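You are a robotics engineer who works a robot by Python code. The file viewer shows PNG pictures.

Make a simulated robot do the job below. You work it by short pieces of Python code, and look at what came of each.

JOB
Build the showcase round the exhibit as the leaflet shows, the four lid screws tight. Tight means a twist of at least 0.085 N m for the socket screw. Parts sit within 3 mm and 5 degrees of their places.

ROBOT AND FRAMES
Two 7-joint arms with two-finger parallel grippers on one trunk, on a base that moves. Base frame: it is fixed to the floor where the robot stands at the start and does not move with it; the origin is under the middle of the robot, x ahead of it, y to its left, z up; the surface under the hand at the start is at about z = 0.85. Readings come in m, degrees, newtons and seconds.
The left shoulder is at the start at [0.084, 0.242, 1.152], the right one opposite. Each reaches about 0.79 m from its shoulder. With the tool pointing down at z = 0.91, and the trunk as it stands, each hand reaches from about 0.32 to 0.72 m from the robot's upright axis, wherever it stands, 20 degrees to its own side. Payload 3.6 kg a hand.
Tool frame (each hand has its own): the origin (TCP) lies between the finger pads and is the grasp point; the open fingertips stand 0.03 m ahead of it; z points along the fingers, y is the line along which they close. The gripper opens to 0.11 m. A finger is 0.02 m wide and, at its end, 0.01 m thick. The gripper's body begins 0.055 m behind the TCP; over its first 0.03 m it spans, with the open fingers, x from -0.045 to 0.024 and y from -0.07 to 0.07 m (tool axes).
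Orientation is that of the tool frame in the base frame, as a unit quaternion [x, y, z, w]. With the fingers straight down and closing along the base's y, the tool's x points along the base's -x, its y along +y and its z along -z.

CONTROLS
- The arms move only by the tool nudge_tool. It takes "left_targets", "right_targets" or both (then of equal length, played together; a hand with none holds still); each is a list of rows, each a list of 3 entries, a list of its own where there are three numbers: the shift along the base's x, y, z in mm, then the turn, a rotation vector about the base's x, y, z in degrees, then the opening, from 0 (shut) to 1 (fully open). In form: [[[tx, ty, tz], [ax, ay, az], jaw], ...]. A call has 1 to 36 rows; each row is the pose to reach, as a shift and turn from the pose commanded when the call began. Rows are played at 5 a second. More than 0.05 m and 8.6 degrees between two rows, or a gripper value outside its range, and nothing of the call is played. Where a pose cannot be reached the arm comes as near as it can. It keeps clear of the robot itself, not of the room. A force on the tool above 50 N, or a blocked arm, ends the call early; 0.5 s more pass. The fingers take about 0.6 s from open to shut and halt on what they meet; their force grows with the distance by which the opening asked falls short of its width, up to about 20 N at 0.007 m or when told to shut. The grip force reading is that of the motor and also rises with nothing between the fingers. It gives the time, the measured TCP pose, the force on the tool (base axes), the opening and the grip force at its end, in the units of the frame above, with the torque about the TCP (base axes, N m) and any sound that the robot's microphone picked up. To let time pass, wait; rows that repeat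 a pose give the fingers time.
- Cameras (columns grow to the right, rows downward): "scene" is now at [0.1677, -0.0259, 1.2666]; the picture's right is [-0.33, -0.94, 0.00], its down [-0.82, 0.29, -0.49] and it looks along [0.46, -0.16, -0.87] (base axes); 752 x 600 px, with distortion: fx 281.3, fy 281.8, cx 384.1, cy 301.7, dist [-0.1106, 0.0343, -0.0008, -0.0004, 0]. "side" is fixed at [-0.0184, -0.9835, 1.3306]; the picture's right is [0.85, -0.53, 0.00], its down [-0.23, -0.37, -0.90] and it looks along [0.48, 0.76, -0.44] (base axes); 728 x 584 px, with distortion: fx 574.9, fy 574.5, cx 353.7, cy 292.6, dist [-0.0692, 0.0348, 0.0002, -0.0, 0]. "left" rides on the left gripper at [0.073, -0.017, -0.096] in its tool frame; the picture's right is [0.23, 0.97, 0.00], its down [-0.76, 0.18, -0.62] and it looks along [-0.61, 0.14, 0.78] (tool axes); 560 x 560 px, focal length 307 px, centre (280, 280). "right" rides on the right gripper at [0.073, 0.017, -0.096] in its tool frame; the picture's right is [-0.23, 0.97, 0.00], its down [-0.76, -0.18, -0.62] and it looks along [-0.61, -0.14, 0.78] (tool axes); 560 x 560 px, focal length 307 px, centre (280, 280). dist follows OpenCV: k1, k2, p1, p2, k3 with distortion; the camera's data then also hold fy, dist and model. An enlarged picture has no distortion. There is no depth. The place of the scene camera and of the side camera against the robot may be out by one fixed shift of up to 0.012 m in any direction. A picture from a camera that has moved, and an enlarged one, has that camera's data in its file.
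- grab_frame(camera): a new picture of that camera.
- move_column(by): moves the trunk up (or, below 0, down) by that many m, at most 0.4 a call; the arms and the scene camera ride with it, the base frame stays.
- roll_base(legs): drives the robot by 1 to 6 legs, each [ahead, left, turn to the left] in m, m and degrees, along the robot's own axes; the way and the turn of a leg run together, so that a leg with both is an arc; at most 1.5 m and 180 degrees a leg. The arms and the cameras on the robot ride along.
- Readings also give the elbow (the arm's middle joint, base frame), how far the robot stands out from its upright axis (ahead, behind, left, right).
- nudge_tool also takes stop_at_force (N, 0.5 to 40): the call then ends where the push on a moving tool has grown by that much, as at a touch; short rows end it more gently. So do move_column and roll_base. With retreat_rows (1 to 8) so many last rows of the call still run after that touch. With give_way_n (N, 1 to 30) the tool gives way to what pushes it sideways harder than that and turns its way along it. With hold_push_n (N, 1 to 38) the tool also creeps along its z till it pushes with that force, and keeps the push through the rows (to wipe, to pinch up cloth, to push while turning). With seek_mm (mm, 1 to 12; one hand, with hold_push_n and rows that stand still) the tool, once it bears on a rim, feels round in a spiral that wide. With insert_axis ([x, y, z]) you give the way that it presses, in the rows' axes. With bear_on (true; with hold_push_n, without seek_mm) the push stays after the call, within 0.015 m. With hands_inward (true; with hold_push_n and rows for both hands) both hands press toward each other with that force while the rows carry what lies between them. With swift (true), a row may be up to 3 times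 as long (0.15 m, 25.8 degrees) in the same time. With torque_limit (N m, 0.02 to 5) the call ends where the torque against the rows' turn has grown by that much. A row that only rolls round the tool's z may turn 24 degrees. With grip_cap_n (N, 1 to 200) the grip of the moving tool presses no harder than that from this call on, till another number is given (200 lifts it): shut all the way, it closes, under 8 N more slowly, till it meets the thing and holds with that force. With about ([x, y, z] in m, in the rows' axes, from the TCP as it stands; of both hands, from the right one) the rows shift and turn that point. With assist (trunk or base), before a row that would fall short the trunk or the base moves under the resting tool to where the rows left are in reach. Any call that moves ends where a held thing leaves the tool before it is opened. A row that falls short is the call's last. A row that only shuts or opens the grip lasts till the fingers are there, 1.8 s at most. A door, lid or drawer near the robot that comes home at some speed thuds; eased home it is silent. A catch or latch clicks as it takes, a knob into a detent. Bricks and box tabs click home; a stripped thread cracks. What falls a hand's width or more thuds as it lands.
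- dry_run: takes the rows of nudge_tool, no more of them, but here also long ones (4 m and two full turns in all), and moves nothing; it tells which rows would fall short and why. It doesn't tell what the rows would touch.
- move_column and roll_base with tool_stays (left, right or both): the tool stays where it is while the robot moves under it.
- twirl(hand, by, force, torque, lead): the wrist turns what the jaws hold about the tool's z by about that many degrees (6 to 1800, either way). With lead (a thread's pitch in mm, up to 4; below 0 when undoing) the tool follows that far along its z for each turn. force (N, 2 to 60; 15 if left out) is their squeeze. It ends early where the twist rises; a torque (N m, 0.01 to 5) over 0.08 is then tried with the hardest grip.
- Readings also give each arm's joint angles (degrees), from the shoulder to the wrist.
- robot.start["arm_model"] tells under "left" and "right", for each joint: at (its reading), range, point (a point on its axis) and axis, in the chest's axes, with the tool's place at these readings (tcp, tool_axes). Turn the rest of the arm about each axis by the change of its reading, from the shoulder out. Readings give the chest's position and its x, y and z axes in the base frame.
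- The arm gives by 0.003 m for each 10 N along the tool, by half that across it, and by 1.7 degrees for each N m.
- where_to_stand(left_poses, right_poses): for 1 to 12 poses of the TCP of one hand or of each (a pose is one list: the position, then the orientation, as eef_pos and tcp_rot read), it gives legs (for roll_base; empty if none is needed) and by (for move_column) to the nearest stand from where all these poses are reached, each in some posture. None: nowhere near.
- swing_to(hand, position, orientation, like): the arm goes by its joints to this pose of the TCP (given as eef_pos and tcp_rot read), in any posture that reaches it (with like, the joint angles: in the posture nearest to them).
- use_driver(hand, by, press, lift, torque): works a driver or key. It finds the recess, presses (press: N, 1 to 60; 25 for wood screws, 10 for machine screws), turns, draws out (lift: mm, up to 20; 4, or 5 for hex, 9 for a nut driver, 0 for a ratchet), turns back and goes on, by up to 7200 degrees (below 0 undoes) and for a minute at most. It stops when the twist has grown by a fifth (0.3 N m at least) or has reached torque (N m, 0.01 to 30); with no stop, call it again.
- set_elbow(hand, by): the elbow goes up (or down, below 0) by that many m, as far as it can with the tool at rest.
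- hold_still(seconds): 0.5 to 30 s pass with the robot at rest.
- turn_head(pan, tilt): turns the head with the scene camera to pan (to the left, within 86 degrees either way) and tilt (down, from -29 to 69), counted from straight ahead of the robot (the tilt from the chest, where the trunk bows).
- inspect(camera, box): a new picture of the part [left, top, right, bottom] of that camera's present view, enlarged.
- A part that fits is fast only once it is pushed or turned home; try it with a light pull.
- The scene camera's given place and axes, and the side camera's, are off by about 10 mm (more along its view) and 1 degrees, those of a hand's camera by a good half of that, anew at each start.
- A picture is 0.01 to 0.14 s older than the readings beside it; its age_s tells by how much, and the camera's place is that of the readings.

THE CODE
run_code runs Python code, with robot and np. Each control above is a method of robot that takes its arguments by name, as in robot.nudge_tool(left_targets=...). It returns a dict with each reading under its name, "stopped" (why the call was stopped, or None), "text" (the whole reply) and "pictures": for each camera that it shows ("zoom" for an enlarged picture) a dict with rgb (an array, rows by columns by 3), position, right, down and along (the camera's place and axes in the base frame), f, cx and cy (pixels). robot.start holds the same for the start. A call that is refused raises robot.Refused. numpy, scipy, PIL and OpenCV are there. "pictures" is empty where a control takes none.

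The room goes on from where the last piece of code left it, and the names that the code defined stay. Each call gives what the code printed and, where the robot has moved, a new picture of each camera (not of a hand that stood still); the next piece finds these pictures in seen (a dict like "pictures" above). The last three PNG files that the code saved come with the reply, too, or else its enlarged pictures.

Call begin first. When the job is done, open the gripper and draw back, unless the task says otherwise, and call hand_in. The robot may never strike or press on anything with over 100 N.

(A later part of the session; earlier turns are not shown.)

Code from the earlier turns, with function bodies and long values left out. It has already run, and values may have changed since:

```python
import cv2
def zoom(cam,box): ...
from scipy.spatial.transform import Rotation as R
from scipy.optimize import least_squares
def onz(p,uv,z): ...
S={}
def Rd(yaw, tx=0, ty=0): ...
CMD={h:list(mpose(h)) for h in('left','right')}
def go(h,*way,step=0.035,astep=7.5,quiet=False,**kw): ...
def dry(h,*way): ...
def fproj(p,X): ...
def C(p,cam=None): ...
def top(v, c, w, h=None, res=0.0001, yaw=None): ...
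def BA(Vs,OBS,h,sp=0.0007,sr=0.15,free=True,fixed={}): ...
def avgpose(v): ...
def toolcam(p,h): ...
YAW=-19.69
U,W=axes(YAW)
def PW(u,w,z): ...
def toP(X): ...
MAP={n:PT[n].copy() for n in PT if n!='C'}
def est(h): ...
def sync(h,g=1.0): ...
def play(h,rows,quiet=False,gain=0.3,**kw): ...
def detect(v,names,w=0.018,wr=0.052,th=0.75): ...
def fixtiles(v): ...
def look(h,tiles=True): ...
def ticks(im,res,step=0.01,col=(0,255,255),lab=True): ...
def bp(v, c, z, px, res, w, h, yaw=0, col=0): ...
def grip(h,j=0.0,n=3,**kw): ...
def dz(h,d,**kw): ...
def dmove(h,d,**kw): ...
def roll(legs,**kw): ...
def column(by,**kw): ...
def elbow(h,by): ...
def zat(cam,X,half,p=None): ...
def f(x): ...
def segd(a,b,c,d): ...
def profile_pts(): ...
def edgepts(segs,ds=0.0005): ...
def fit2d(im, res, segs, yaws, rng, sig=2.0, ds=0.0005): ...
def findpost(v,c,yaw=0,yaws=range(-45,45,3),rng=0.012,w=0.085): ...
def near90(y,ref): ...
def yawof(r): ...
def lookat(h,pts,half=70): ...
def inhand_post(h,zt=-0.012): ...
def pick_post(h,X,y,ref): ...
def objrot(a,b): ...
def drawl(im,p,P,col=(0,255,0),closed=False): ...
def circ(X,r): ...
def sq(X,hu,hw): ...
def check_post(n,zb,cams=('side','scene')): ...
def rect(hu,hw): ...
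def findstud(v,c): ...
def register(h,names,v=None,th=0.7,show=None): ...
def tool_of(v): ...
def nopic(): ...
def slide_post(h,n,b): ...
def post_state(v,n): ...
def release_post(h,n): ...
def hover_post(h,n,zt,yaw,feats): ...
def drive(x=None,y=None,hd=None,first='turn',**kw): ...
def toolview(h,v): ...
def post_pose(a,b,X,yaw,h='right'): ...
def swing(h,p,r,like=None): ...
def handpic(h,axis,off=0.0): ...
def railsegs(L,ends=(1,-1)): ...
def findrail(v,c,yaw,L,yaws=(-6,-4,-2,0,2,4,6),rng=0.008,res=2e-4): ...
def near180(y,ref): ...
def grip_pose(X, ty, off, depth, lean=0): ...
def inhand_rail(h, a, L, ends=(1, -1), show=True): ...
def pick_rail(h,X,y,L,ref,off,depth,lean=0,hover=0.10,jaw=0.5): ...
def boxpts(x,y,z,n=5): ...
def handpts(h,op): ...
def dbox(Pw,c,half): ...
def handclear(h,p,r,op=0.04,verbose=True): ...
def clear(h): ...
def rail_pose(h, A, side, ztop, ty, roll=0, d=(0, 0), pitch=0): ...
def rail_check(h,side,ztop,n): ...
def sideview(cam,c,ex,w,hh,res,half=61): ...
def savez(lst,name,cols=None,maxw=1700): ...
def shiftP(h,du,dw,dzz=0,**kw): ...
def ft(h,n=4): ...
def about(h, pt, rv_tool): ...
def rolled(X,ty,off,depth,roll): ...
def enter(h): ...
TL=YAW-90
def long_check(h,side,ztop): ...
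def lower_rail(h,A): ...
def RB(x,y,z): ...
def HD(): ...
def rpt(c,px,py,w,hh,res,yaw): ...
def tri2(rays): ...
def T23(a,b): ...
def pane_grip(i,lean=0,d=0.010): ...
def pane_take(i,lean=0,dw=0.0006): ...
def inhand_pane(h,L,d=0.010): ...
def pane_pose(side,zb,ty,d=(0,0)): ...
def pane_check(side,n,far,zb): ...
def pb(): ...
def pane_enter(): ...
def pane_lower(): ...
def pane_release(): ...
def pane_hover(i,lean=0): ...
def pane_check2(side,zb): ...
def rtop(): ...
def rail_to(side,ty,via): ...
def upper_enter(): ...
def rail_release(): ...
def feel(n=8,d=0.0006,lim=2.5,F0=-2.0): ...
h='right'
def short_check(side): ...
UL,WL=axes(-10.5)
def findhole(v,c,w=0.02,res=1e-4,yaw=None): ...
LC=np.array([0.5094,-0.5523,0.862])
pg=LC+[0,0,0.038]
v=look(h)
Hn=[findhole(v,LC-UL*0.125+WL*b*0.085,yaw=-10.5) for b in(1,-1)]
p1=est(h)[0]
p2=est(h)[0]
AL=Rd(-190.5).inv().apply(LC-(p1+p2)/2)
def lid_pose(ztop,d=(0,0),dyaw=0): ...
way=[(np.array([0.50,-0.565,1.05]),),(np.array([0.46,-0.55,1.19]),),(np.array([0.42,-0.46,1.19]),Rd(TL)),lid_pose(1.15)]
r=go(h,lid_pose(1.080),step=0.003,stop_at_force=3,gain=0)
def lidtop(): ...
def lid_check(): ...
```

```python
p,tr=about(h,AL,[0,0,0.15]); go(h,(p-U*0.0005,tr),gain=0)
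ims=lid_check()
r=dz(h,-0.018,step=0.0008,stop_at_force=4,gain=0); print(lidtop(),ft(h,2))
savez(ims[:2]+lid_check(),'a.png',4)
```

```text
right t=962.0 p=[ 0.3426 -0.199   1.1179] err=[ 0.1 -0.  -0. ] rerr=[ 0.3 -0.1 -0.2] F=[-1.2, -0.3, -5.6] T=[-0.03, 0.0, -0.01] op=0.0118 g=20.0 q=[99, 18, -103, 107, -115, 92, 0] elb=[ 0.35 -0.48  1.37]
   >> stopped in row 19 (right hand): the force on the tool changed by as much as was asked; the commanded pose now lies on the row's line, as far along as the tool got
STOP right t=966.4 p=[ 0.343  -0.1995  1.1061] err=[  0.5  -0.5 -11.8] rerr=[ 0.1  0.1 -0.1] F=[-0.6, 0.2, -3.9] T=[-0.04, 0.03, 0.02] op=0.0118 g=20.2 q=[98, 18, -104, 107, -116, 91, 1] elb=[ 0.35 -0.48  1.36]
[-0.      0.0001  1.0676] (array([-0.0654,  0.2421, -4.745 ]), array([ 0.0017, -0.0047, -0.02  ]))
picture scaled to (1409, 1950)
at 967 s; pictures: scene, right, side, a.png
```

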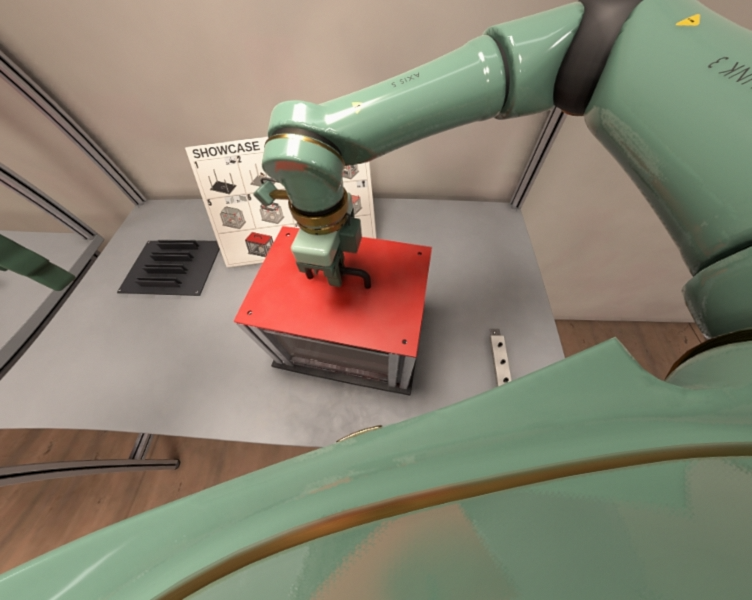

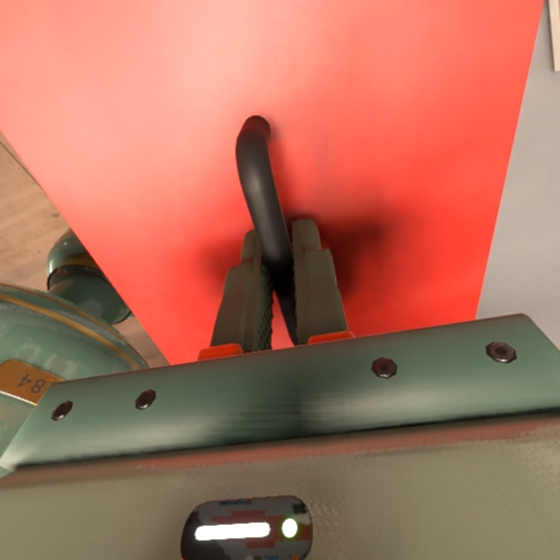

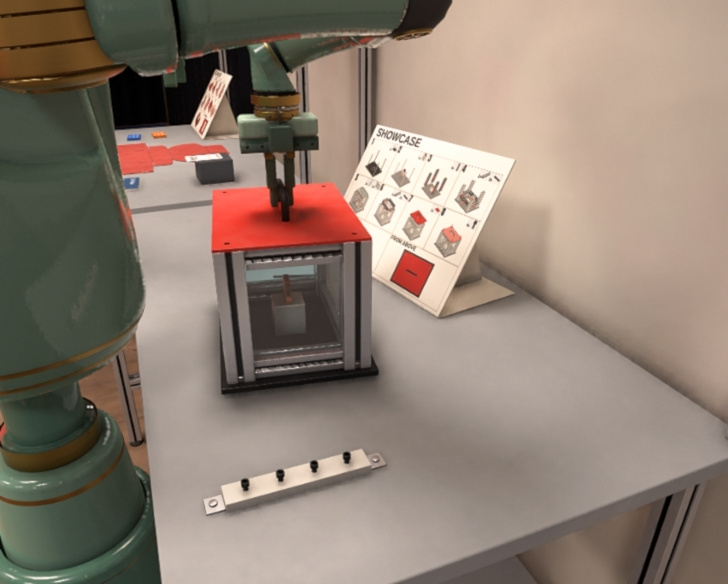

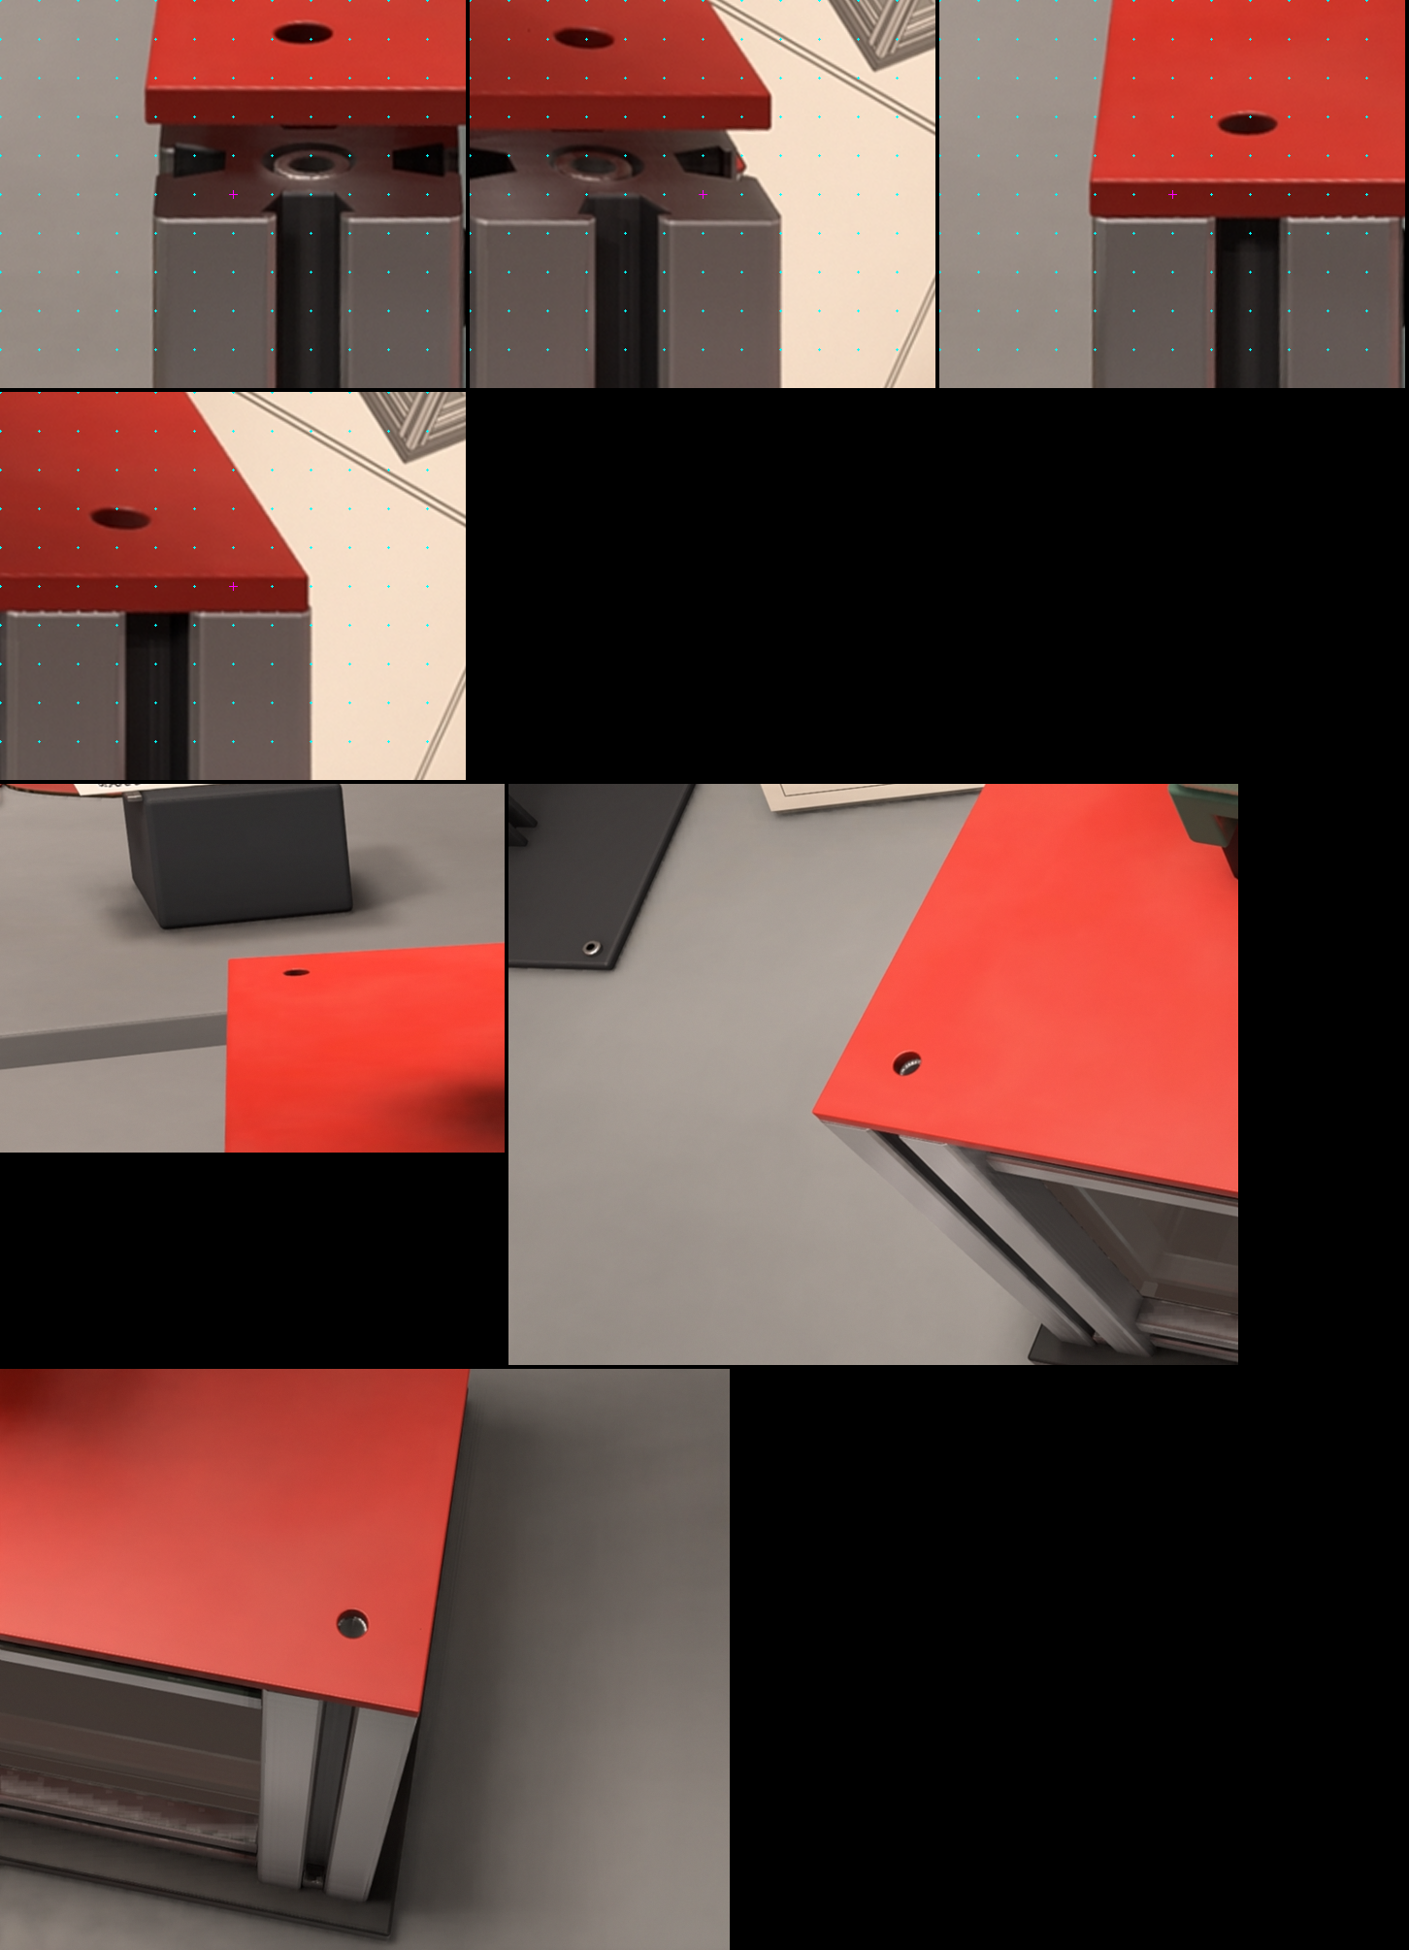

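```python
for i in range(4):
    dz(h,-0.0006,gain=0,quiet=True); F,T=ft(h,2); print(lidtop(),F.round(1),T.round(3))
    if F[2]>-1: break
grip(h,0.3,4); r=dz(h,0.06,step=0.006,stop_at_force=3,gain=0)
ZL=1.066
def cam_over(h,X,height,yaw,tilt=8):
    rr=Rd(yaw)*R.from_rotvec([0,tilt,0],degrees=True); cam=np.array([0.076,0.017,-0.1005] if h=='right' else [0.076,-0.016,-0.0944])
    return np.array(X)+[0,0,height]-rr.apply(cam),rr
def hole_look(n,yaw,height=0.20):
    X=MAP[n].copy(); X[2]=ZL
    r=go(h,cam_over(h,X,height,yaw),step=0.025,quiet=True); assert not r['bad']; dz(h,0,quiet=True)
    v=lookat(h,[X],47); Hh,d,_=findhole(v,X,0.016)
    cam=C(v)['position']; print(n,'hole vs map',((toP(Hh)-toP(X))*1000).round(2),'dia',round(d*1000,2),'cam off',((toP(cam)-toP(Hh))*1000).round(1))
    return ticks(top(v,Hh,0.014,res=3.5e-5)[0],3.5e-5,0.001),Hh
out=[hole_look(n,TL) for n in('NL','FL','FR','NR')]
savez([o[0] for o in out],'a.png',4)
```

```text
[0.0001 0.0002 1.0677] [-0.1 -0.3 -4.9] [ 0.052 -0.013  0.01 ]
[ 0.     -0.      1.0677] [-0.7 -0.3 -2.2] [-0.007 -0.024  0.02 ]
[0.0001 0.     1.0677] [-0.9 -1.   0.7] [-0.004  0.041  0.015]
right t=973.0 p=[ 0.3432 -0.1991  1.1057] err=[0.2 0.  1.9] rerr=[-0.1  0.1  0. ] F=[-0.6, 0.2, 0.4] T=[0.0, -0.03, 0.0] op=0.0329 g=0.0 q=[98, 18, -104, 107, -116, 91, 1] elb=[ 0.35 -0.48  1.36]
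right t=975.8 p=[ 0.3439 -0.1988  1.162 ] err=[ 0.9  0.3 -1.8] rerr=[-0.1  0.1  0. ] F=[0.4, 1.2, 0.5] T=[-0.02, -0.01, 0.02] op=0.0329 g=0.0 q=[104, 19, -100, 107, -111, 96, -2] elb=[ 0.35 -0.49  1.4 ]
NL hole vs map [0.11 0.42 0.  ] dia 6.25 cam off [ -0.7   0.5 200.2]
FL hole vs map [ 0.76 -0.14  0.  ] dia 5.54 cam off [ -0.2  -1.2 199.8]
FR hole vs map [-0.5   0.76  0.  ] dia 6.83 cam off [ -0.4  -0.2 200.8]
   >> right hand out of reach, approached as far as the arm can: row 3 (row 3: joint 4 at its end (1 is at the shoulder); short by 0.008 m and 0.0 degrees)
SHORT right t=983.8 p=[ 0.2827 -0.3748  1.1563] err=[ 98.6 -34.4   0.4] rerr=[-0.  -0.4 -0.1] F=[0.2, 0.5, -0.2] T=[0.0, 0.02, 0.04] op=0.0329 g=0.1 q=[105, 61, -103, 144, -118, 91, -4] elb=[ 0.26 -0.69  1.37]
Traceback (most recent call last):
  File "code145", line 15, in <module>
    out=[hole_look(n,TL) for n in('NL','FL','FR','NR')]
         ~~~~~~~~~^^^^^^
  File "code145", line 11, in hole_look
    r=go(h,cam_over(h,X,height,yaw),step=0.025,quiet=True); assert not r['bad']; dz(h,0,quiet=True)
                                                                   ^^^^^^^^^^^^
AssertionError
at 984 s; pictures: scene, right, side, 2115_zoom.png, 2121_zoom.png, 2127_zoom.png
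```

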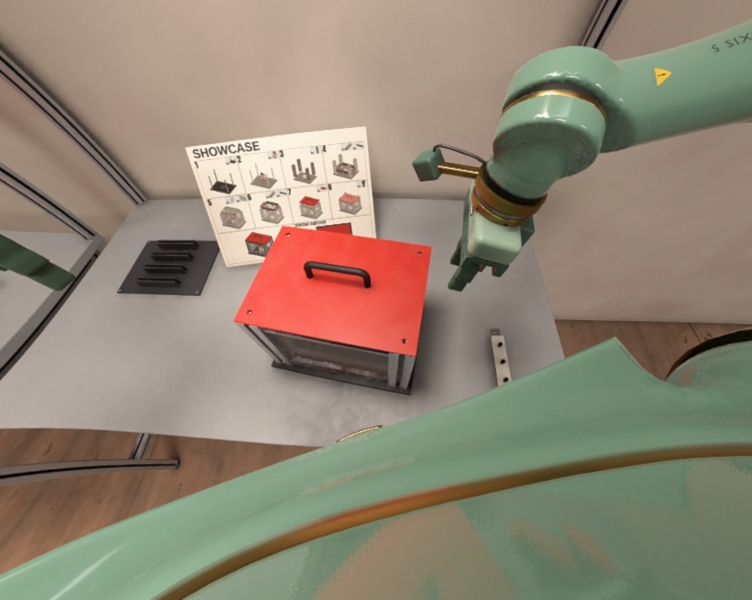

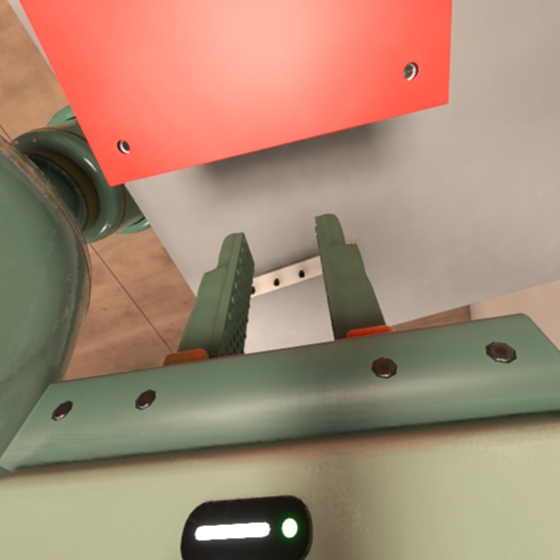

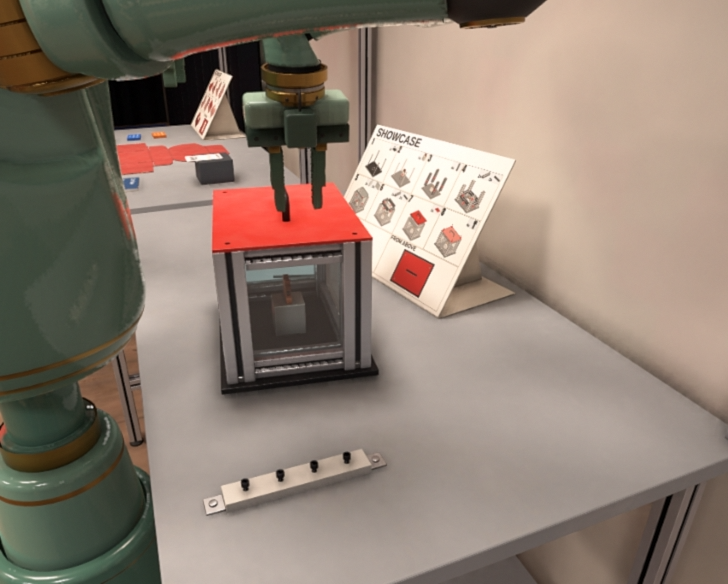

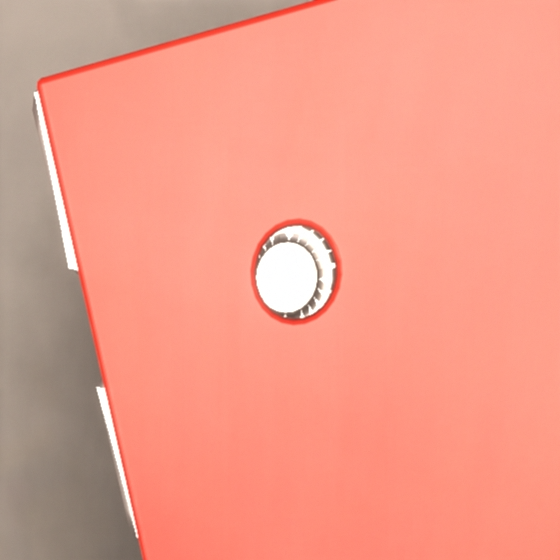

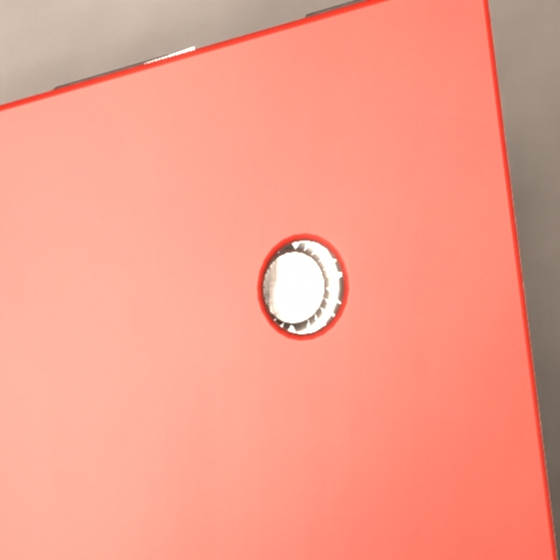

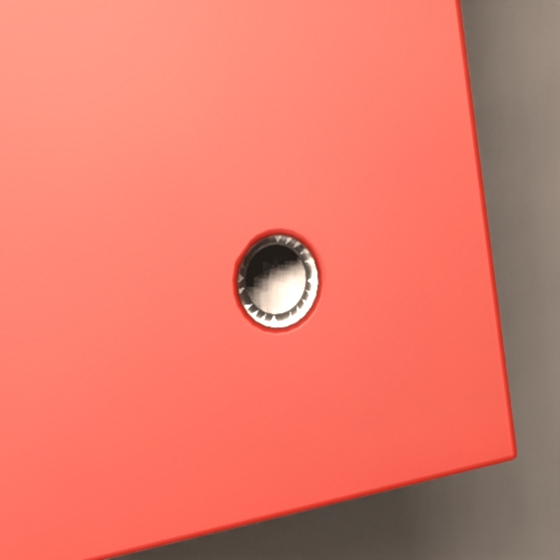

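```python
def side_holes(names=('NL','FL','NR','FR'),show=None):
    o={}
    for n in names:
        X=MAP[n].copy(); X[2]=ZL; z=zat('side',X,61); uv=fproj(C(z),X)[0]; im=z['rgb'][...,0].astype(float)
        x0,y0=int(uv[0])-32,int(uv[1])-11; P=im[y0:y0+23,x0:x0+65]; bg=np.percentile(P,80); w=np.clip((0.9*bg-P)/(0.9*bg-P.min()),0,0.6)
        yy,xx=np.mgrid[:23,:65]; q=np.array([(w*xx).sum()/w.sum()+x0,(w*yy).sum()/w.sum()+y0])
        o[n]=((toP(onz(C(z),q,ZL))-toP(X))*1000)[:2].round(2)
        if show is not None: show.append(cv2.resize(z['rgb'][y0:y0+23,x0:x0+65],None,fx=5,fy=5))
    return o
ims=[]; H0=side_holes(show=ims); print(H0); print(side_holes())
savez(ims,'a.png')
```

```text
{'NL': array([0.26, 2.7 ]), 'FL': array([-3.48,  3.27]), 'NR': array([-0.12,  2.13]), 'FR': array([0.66, 1.48])}
{'NL': array([0.26, 2.7 ]), 'FL': array([-3.48,  3.27]), 'NR': array([-0.12,  2.13]), 'FR': array([0.66, 1.48])}
at 984 s; pictures: a.png
```

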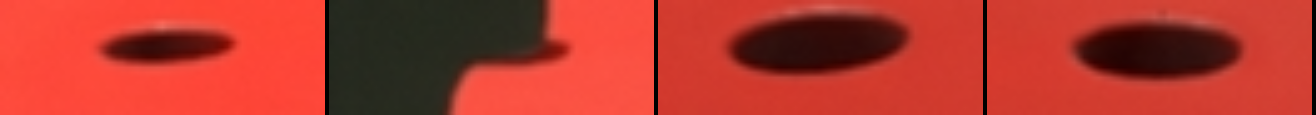

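```python
r=go(h,(PW(0.10,-0.1,1.17),Rd(TL),0.0),(PW(0.125,0.075,1.15),),step=0.025); assert not r['bad']
r=go(h,(PW(0.125,0.075,1.088),),step=0.006,stop_at_force=3); assert not r['bad']
for i in range(60):
    u=toP(CMD[h][0])[0]
    shiftP(h,-1.0 if u>0.1195 else -0.25,0,0,quiet=True)
    Hh=side_holes(('NL','NR')); F=np.array(S[h+'_wrist_force'])
    print(round(toP(CMD[h][0])[0]*1000,2),Hh,round(F@U,1))
    if Hh['NL'][0]<H0['NL'][0]-0.55 or F@U>4 or u<0.111: break
shiftP(h,4,0,0); print(side_holes(('NL','NR')))
```

```text
right t=987.1 p=[ 0.4863 -0.1708  1.1502] err=[0.4 0.1 0.2] rerr=[-0.   0.3  0.2] F=[-0.2, 0.7, -0.1] T=[0.05, 0.03, 0.02] op=0.0004 g=16.4 q=[101, 8, -105, 66, -106, 98, -33] elb=[ 0.35 -0.42  1.38]
right t=989.9 p=[ 0.4855 -0.1699  1.0879] err=[-0.4  1.  -0.1] rerr=[-0.   0.2  0.1] F=[-0.9, -0.1, 0.1] T=[-0.03, 0.01, -0.02] op=0.0004 g=15.2 q=[94, 6, -106, 64, -108, 92, -31] elb=[ 0.35 -0.42  1.34]
123.91 {'NL': array([0.26, 2.7 ]), 'NR': array([-0.12,  2.13])} 0.0
122.91 {'NL': array([0.25, 2.7 ]), 'NR': array([-0.12,  2.13])} 0.3
121.91 {'NL': array([0.25, 2.7 ]), 'NR': array([-0.12,  2.13])} 0.0
120.91 {'NL': array([0.26, 2.7 ]), 'NR': array([-0.12,  2.13])} 0.3
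119.91 {'NL': array([0.26, 2.71]), 'NR': array([-0.12,  2.13])} 0.0
118.91 {'NL': array([0.25, 2.7 ]), 'NR': array([-0.12,  2.13])} -0.2
118.66 {'NL': array([0.26, 2.7 ]), 'NR': array([-0.13,  2.13])} 0.3
118.41 {'NL': array([0.26, 2.7 ]), 'NR': array([-0.12,  2.13])} 0.5
118.16 {'NL': array([0.25, 2.7 ]), 'NR': array([-0.12,  2.13])} -0.6
117.91 {'NL': array([0.26, 2.7 ]), 'NR': array([-0.12,  2.13])} -0.6
117.66 {'NL': array([0.26, 2.7 ]), 'NR': array([-0.12,  2.13])} -0.2
117.41 {'NL': array([0.26, 2.7 ]), 'NR': array([-0.12,  2.13])} -0.0
117.16 {'NL': array([0.25, 2.7 ]), 'NR': array([-0.12,  2.13])} -0.6
116.91 {'NL': array([0.25, 2.7 ]), 'NR': array([-0.12,  2.13])} -0.2
116.66 {'NL': array([0.26, 2.7 ]), 'NR': array([-0.12,  2.13])} -0.1
116.41 {'NL': array([0.26, 2.7 ]), 'NR': array([-0.12,  2.13])} -0.9
116.16 {'NL': array([0.26, 2.7 ]), 'NR': array([-0.12,  2.13])} -0.1
115.91 {'NL': array([0.26, 2.7 ]), 'NR': array([-0.12,  2.13])} -0.1
115.66 {'NL': array([0.26, 2.7 ]), 'NR': array([-0.13,  2.13])} 0.0
115.41 {'NL': array([0.26, 2.7 ]), 'NR': array([-0.12,  2.13])} -0.4
115.16 {'NL': array([0.25, 2.7 ]), 'NR': array([-0.12,  2.13])} -0.0
114.91 {'NL': array([0.26, 2.7 ]), 'NR': array([-0.13,  2.13])} -0.1
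114.66 {'NL': array([0.26, 2.7 ]), 'NR': array([-0.13,  2.13])} -0.8
114.41 {'NL': array([0.26, 2.7 ]), 'NR': array([-0.12,  2.13])} -1.0
114.16 {'NL': array([0.25, 2.7 ]), 'NR': array([-0.13,  2.12])} 0.4
113.91 {'NL': array([0.25, 2.7 ]), 'NR': array([-0.13,  2.12])} -0.3
113.66 {'NL': array([0.25, 2.7 ]), 'NR': array([-0.13,  2.13])} 0.0
113.41 {'NL': array([0.13, 2.66]), 'NR': array([-0.15,  2.1 ])} 0.1
113.16 {'NL': array([0.08, 2.66]), 'NR': array([-0.16,  2.09])} 0.1
112.91 {'NL': array([0.04, 2.67]), 'NR': array([-0.17,  2.09])} 0.1
112.66 {'NL': array([-1.3 ,  1.95]), 'NR': array([-0.4 ,  1.41])} 1.0
right t=1002.5 p=[ 0.4792 -0.1681  1.0878] err=[ 1.1 -0.3 -0.1] rerr=[-0.1  0.2  0. ] F=[-0.2, 0.2, 0.4] T=[0.0, 0.0, 0.0] op=0.0004 g=15.4 q=[94, 7, -106, 66, -109, 91, -29] elb=[ 0.35 -0.42  1.34]
{'NL': array([-1.28,  1.95]), 'NR': array([-0.4 ,  1.41])}
at 1003 s; pictures: scene, right, side, 2305_zoom.png, 2308_zoom.png, 2310_zoom.png
```

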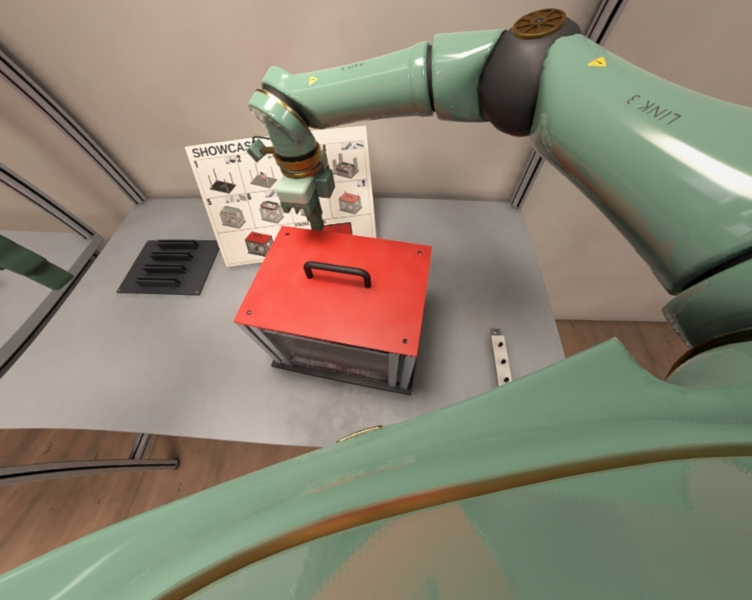

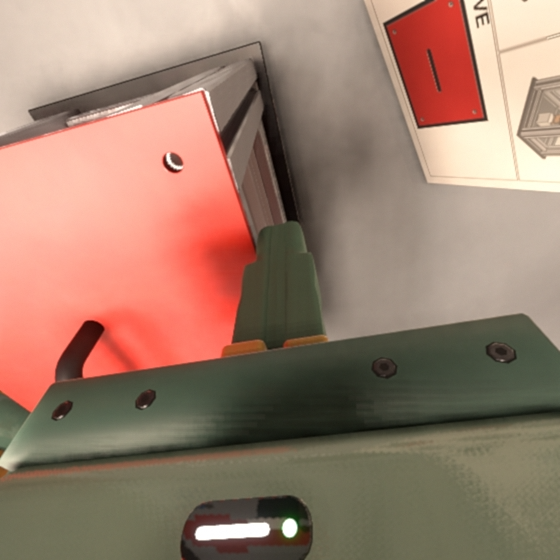

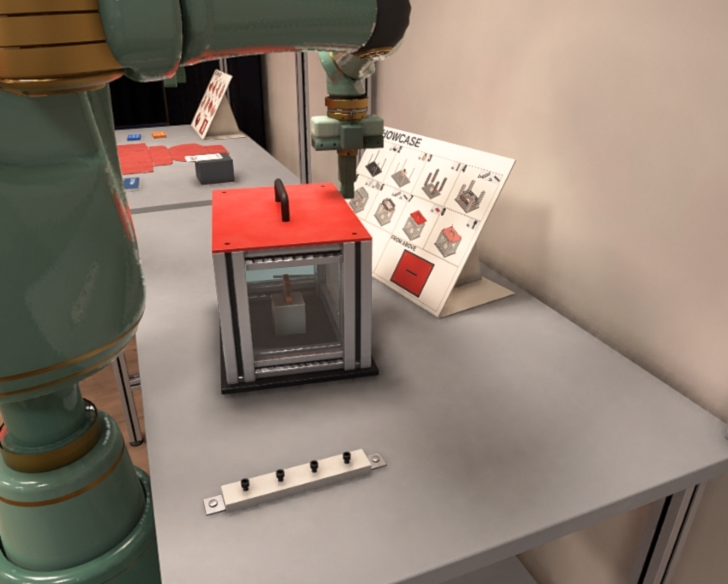

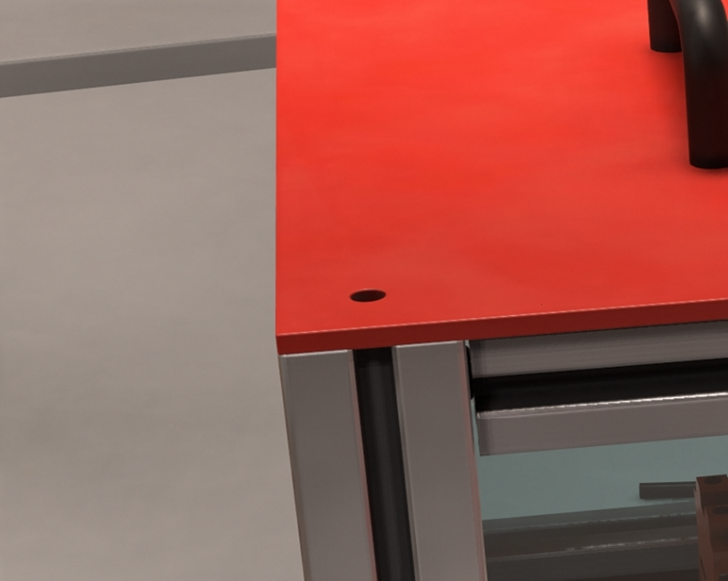

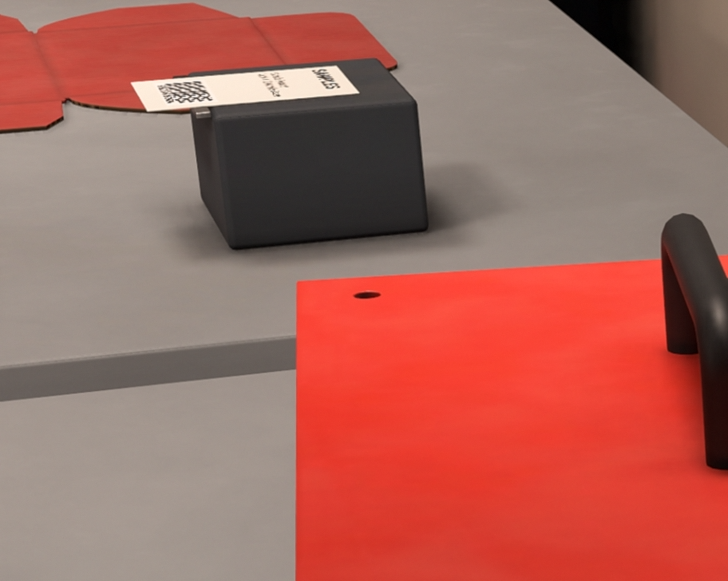

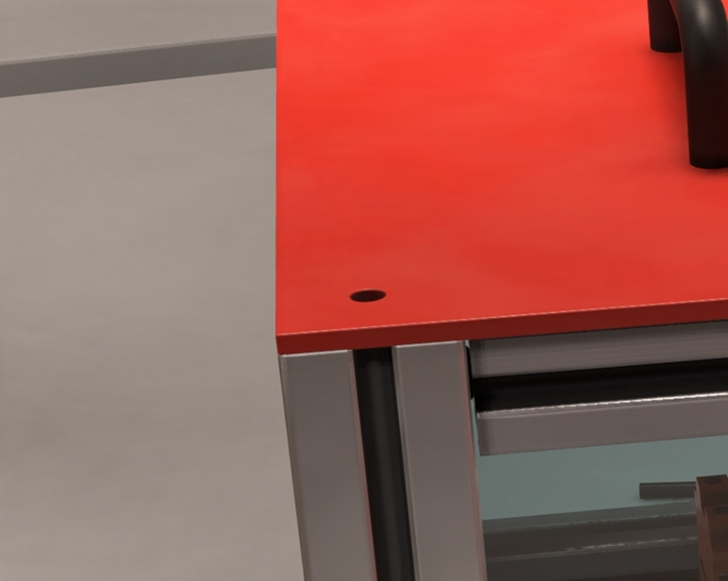

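```python
r=dz(h,0.075,step=0.01)
def hole_look(n,yaw,height=0.21):
    X=MAP[n].copy(); X[2]=ZL
    r=go(h,cam_over(h,X,height,yaw),step=0.025,quiet=True); assert not r['bad']; dz(h,0,quiet=True)
    v=lookat(h,[X],47); res=4e-5; im,_=top(v,X,0.016,res=res); f=im.astype(float)
    m=((f[...,1]>0.78*f[...,0])|(f[...,0]<110)).astype(np.uint8); m=cv2.morphologyEx(m,cv2.MORPH_CLOSE,np.ones((15,15),np.uint8))
    cs,_=cv2.findContours(m,cv2.RETR_EXTERNAL,cv2.CHAIN_APPROX_NONE); P=max(cs,key=cv2.contourArea)[:,0].astype(float)
    s=least_squares(lambda x:np.hypot(P[:,0]-x[0],P[:,1]-x[1])-x[2],[*P.mean(0),80],loss='soft_l1'); Hh=rpt(X,s.x[0],s.x[1],0.016,0.016,res,YAW)
    cam=C(v)['position']; print(n,'hole vs map',((toP(Hh)-toP(X))*1000).round(2),'dia',round(s.x[2]*2*res*1000,2),'cam off',((toP(cam)-toP(Hh))*1000).round(1))
    return ticks(top(v,Hh,0.010,res=2e-5)[0],2e-5,0.001,col=(0,120,255))
out=[hole_look(n,TL) for n in('FL','NL','FR')]
savez(out,'a.png',4); print(side_holes())
```

```text
right t=1004.6 p=[ 0.479  -0.1673  1.1631] err=[0.9 0.5 0.2] rerr=[-0.1  0.2  0. ] F=[-0.3, 0.4, 0.1] T=[0.01, 0.0, -0.04] op=0.0004 g=16.3 q=[103, 7, -105, 68, -106, 98, -32] elb=[ 0.35 -0.43  1.39]
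FL hole vs map [-1.76  0.24  0.  ] dia 7.46 cam off [  1.6   0.9 210.8]
NL hole vs map [-0.21 -0.89  0.  ] dia 7.42 cam off [  1.8   0.6 208.8]
FR hole vs map [-0.35 -0.45  0.  ] dia 7.49 cam off [  0.6  -0.2 210.9]
{'NL': array([-1.28,  1.95]), 'FL': array([-0.59,  2.25]), 'NR': array([-0.39,  1.42]), 'FR': array([0.38, 1.62])}
at 1012 s; pictures: scene, right, side, a.png
```

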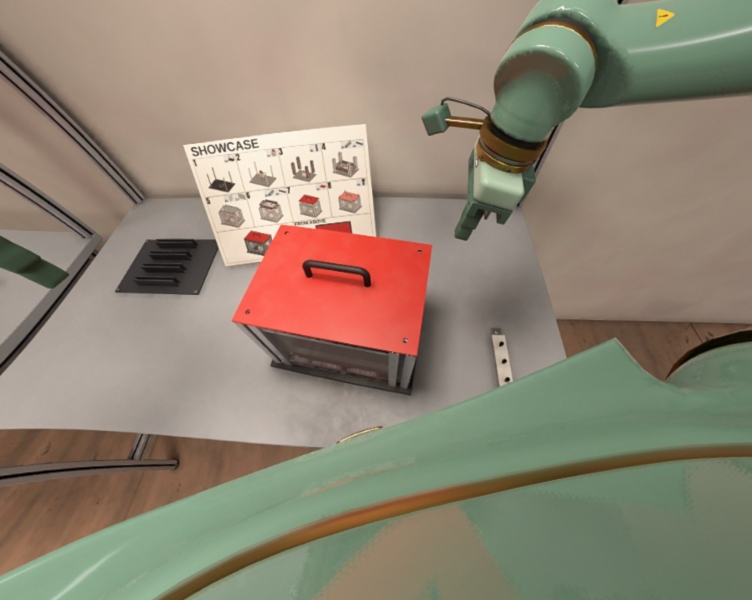

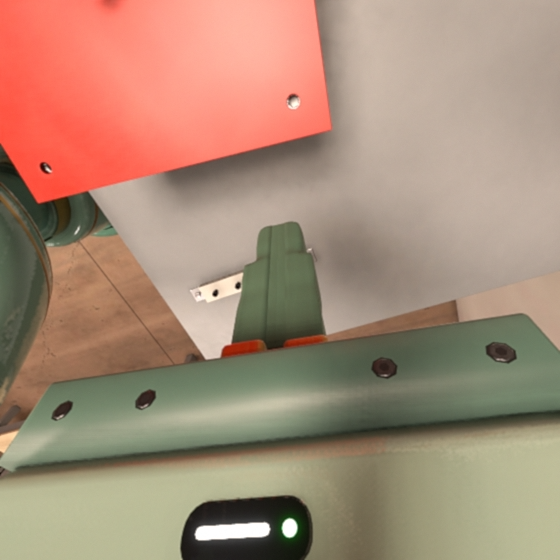

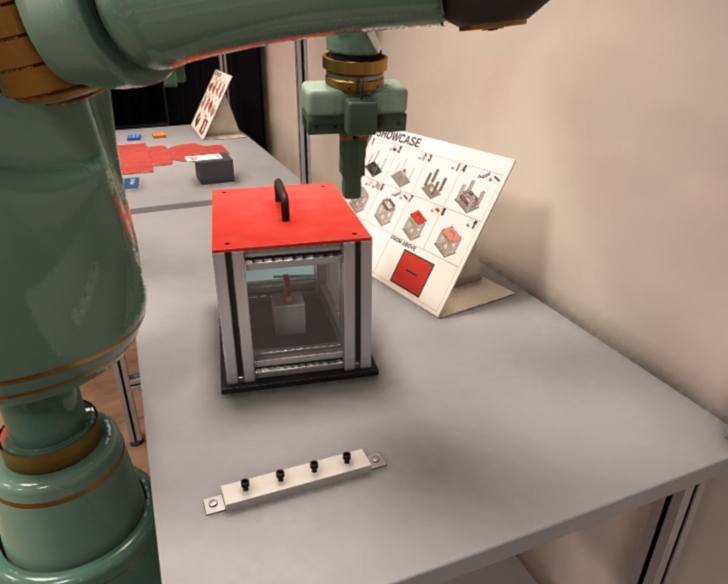

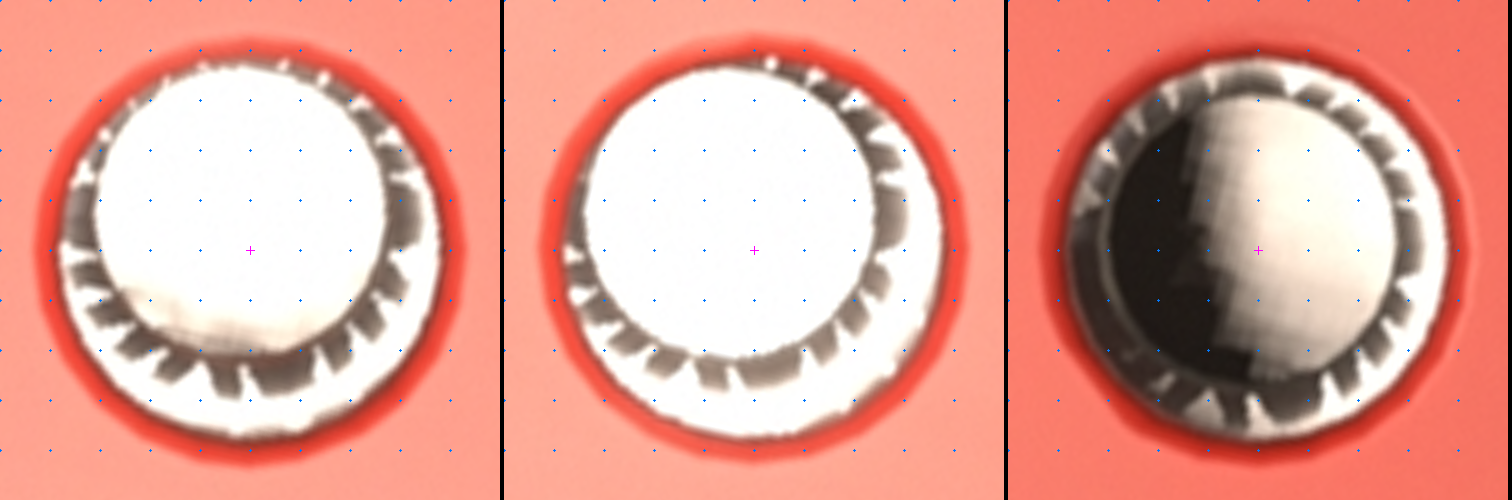

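```python
r=go(h,(PW(-0.03,-0.12,1.18),Rd(TL),0.0),(PW(-0.1195,0.07,1.17),),step=0.025); assert not r['bad']
r=go(h,(PW(-0.1195,0.07,1.088),),step=0.006,stop_at_force=3); assert not r['bad']
print(side_holes(('NL','NR')))
op=0.005
while op<0.02:
    grip(h,op/0.11,2,quiet=True); o=S[h+'_opening']; Hh=side_holes(('NL','NR')); grip(h,0.0,2,quiet=True)
    print(round(op*1000,1),o,Hh)
    if Hh['NL'][0]>-0.62: break
    op+=0.0006 if Hh['NL'][0]<-1.24 else 0.0003
savez([zat('side',MAP['NL'],61)],'a.png')
```

```text
right t=1015.1 p=[ 0.2539 -0.0933  1.1699] err=[-0.1 -0.1 -0.1] rerr=[ 0.   0.  -0.1] F=[0.4, -0.2, 0.4] T=[0.01, 0.01, 0.03] op=0.0004 g=15.5 q=[106, -3, -96, 100, -108, 98, 12] elb=[ 0.33 -0.37  1.4 ]
right t=1018.8 p=[ 0.2542 -0.0925  1.0881] err=[0.2 0.7 0.1] rerr=[-0.   0.  -0.1] F=[0.4, 0.7, 0.7] T=[-0.03, 0.01, 0.01] op=0.0004 g=15.9 q=[98, -4, -103, 100, -114, 90, 16] elb=[ 0.34 -0.36  1.35]
{'NL': array([-1.29,  1.97]), 'NR': array([-0.37,  1.44])}
5.0 0.0042 {'NL': array([0.41, 1.98]), 'NR': array([0.16, 1.42])}
at 1020 s; pictures: scene, right, side, a.png
```

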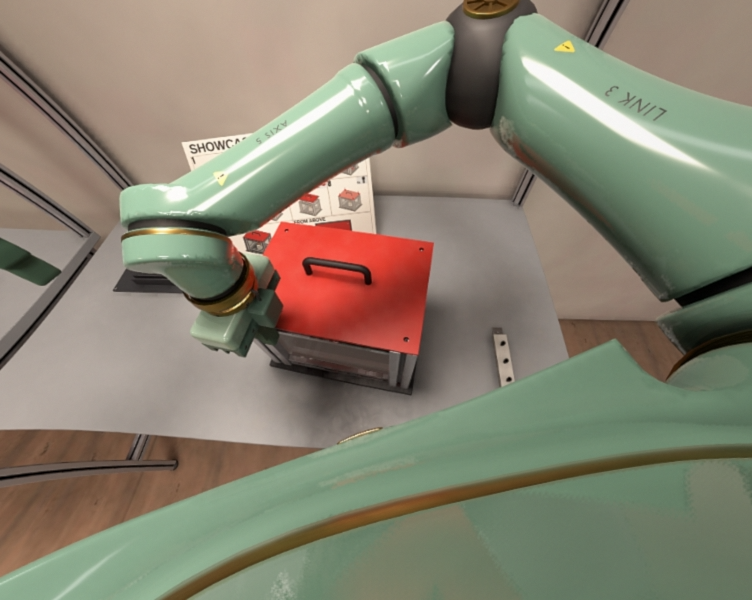

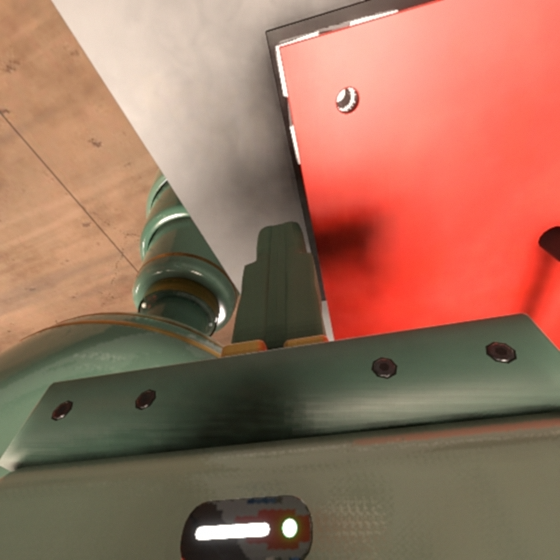

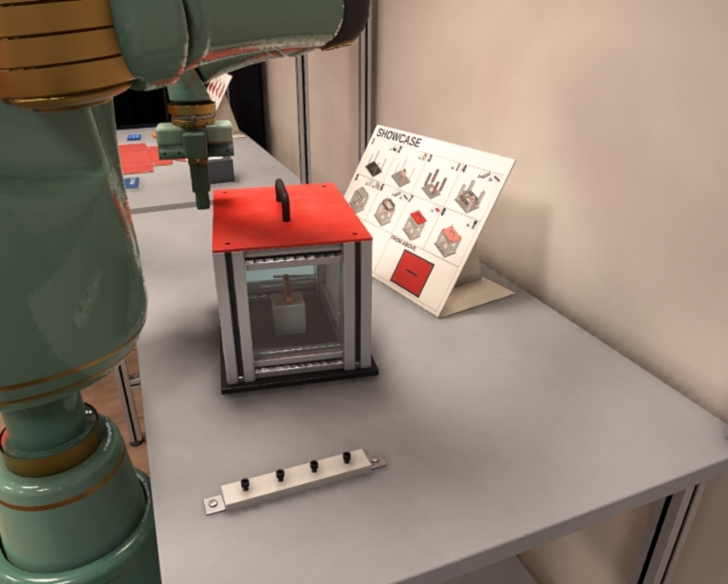

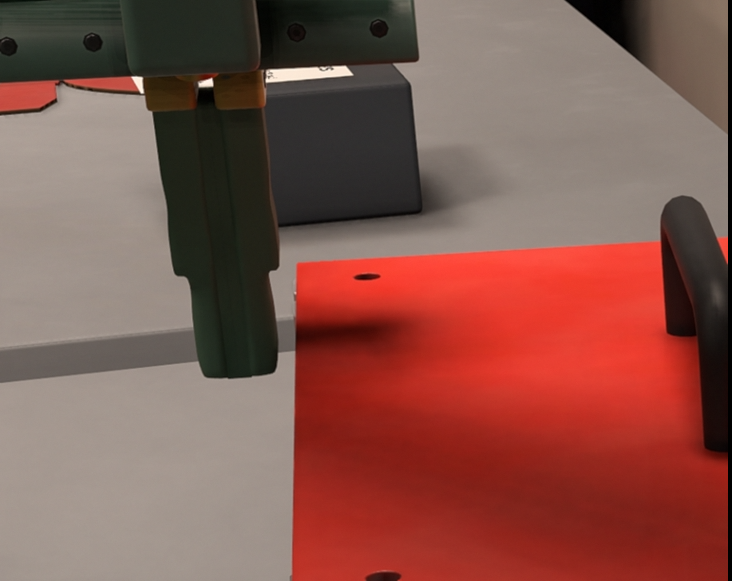

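```python
TGT={'NL':np.array([-0.52,2.43]),'FL':np.array([0.21,2.45]),'NR':np.array([-0.15,1.87]),'FR':np.array([0.62,1.74])}
def lid_err(names=('NL','NR')):
    o=side_holes(names); return {n:(o[n]-TGT[n]).round(2) for n in o}
shiftP(h,-4,0,0,quiet=True); dz(h,0.085,step=0.012)
r=go(h,(PW(0.122,0.06,1.17),),step=0.025); assert not r['bad']
print(lid_err(tuple(TGT)))
r=go(h,(PW(0.122,0.06,1.088),),step=0.006,stop_at_force=3); assert not r['bad']
def strokes(p0,dirv,d0,dmax,done,names=('NL','NR')):
    d=d0; e0=lid_err(names); touched=False
    while d<dmax:
        go(h,(p0+dirv*(d-0.001),),step=0.002,gain=0,quiet=True); go(h,(p0+dirv*d,),step=0.0005,gain=0,quiet=True); go(h,(p0,),gain=0,quiet=True)
        e=lid_err(names); touched|=max(np.abs(e[n]-e0[n]).max() for n in e)>0.04
        print(round(d*1000,2),e)
        if done(e): return True
        d+=0.00015 if touched else 0.0003
    return False
strokes(CMD[h][0].copy(),-U,0.006,0.012,lambda e:e['NL'][0]<0.13)
savez([zat('side',MAP['FL'],61)],'a.png')
```

```text
right t=1022.6 p=[ 0.2512 -0.0903  1.174 ] err=[0.9 1.4 1.1] rerr=[-0.  0. -0.] F=[-0.6, 0.2, 0.1] T=[-0.03, 0.03, -0.02] op=0.0 g=16.0 q=[107, -3, -96, 101, -107, 98, 12] elb=[ 0.33 -0.37  1.4 ]
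right t=1025.0 p=[ 0.4786 -0.1824  1.1705] err=[0.6 1.6 0.5] rerr=[ 0.   0.2 -0. ] F=[0.5, 0.4, 0.4] T=[-0.02, 0.0, -0.04] op=0.0 g=15.8 q=[106, 10, -106, 72, -103, 98, -32] elb=[ 0.35 -0.44  1.4 ]
{'NL': array([ 0.94, -0.48]), 'FL': array([ 0.9 , -0.98]), 'NR': array([ 0.29, -0.45]), 'FR': array([ 0.27, -1.  ])}
right t=1028.8 p=[ 0.4778 -0.1836  1.087 ] err=[-0.2  0.4 -1. ] rerr=[ 0.1 -0.1  0.1] F=[-0.5, 0.6, -0.8] T=[0.02, 0.02, -0.04] op=0.0 g=15.7 q=[98, 10, -108, 72, -106, 90, -27] elb=[ 0.35 -0.44  1.35]
6.0 {'NL': array([ 0.95, -0.48]), 'NR': array([ 0.29, -0.45])}
6.3 {'NL': array([ 0.94, -0.48]), 'NR': array([ 0.29, -0.45])}
6.6 {'NL': array([ 0.89, -0.48]), 'NR': array([ 0.29, -0.45])}
6.75 {'NL': array([ 0.9 , -0.49]), 'NR': array([ 0.28, -0.46])}
6.9 {'NL': array([ 0.89, -0.49]), 'NR': array([ 0.28, -0.45])}
7.05 {'NL': array([ 0.84, -0.49]), 'NR': array([ 0.29, -0.47])}
7.2 {'NL': array([ 0.72, -0.51]), 'NR': array([ 0.27, -0.49])}
7.35 {'NL': array([ 0.72, -0.5 ]), 'NR': array([ 0.27, -0.49])}
7.5 {'NL': array([ 0.72, -0.5 ]), 'NR': array([ 0.27, -0.49])}
7.65 {'NL': array([ 0.72, -0.51]), 'NR': array([ 0.27, -0.49])}
7.8 {'NL': array([ 0.71, -0.51]), 'NR': array([ 0.26, -0.49])}
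7.95 {'NL': array([ 0.52, -0.55]), 'NR': array([ 0.17, -0.55])}
8.1 {'NL': array([ 0.38, -0.58]), 'NR': array([ 0.17, -0.57])}
8.25 {'NL': array([ 0.37, -0.58]), 'NR': array([ 0.16, -0.57])}
8.4 {'NL': array([ 0.37, -0.59]), 'NR': array([ 0.16, -0.58])}
8.55 {'NL': array([ 0.05, -0.65]), 'NR': array([ 0.1 , -0.63])}
at 1064 s; pictures: scene, right, side, a.png
```

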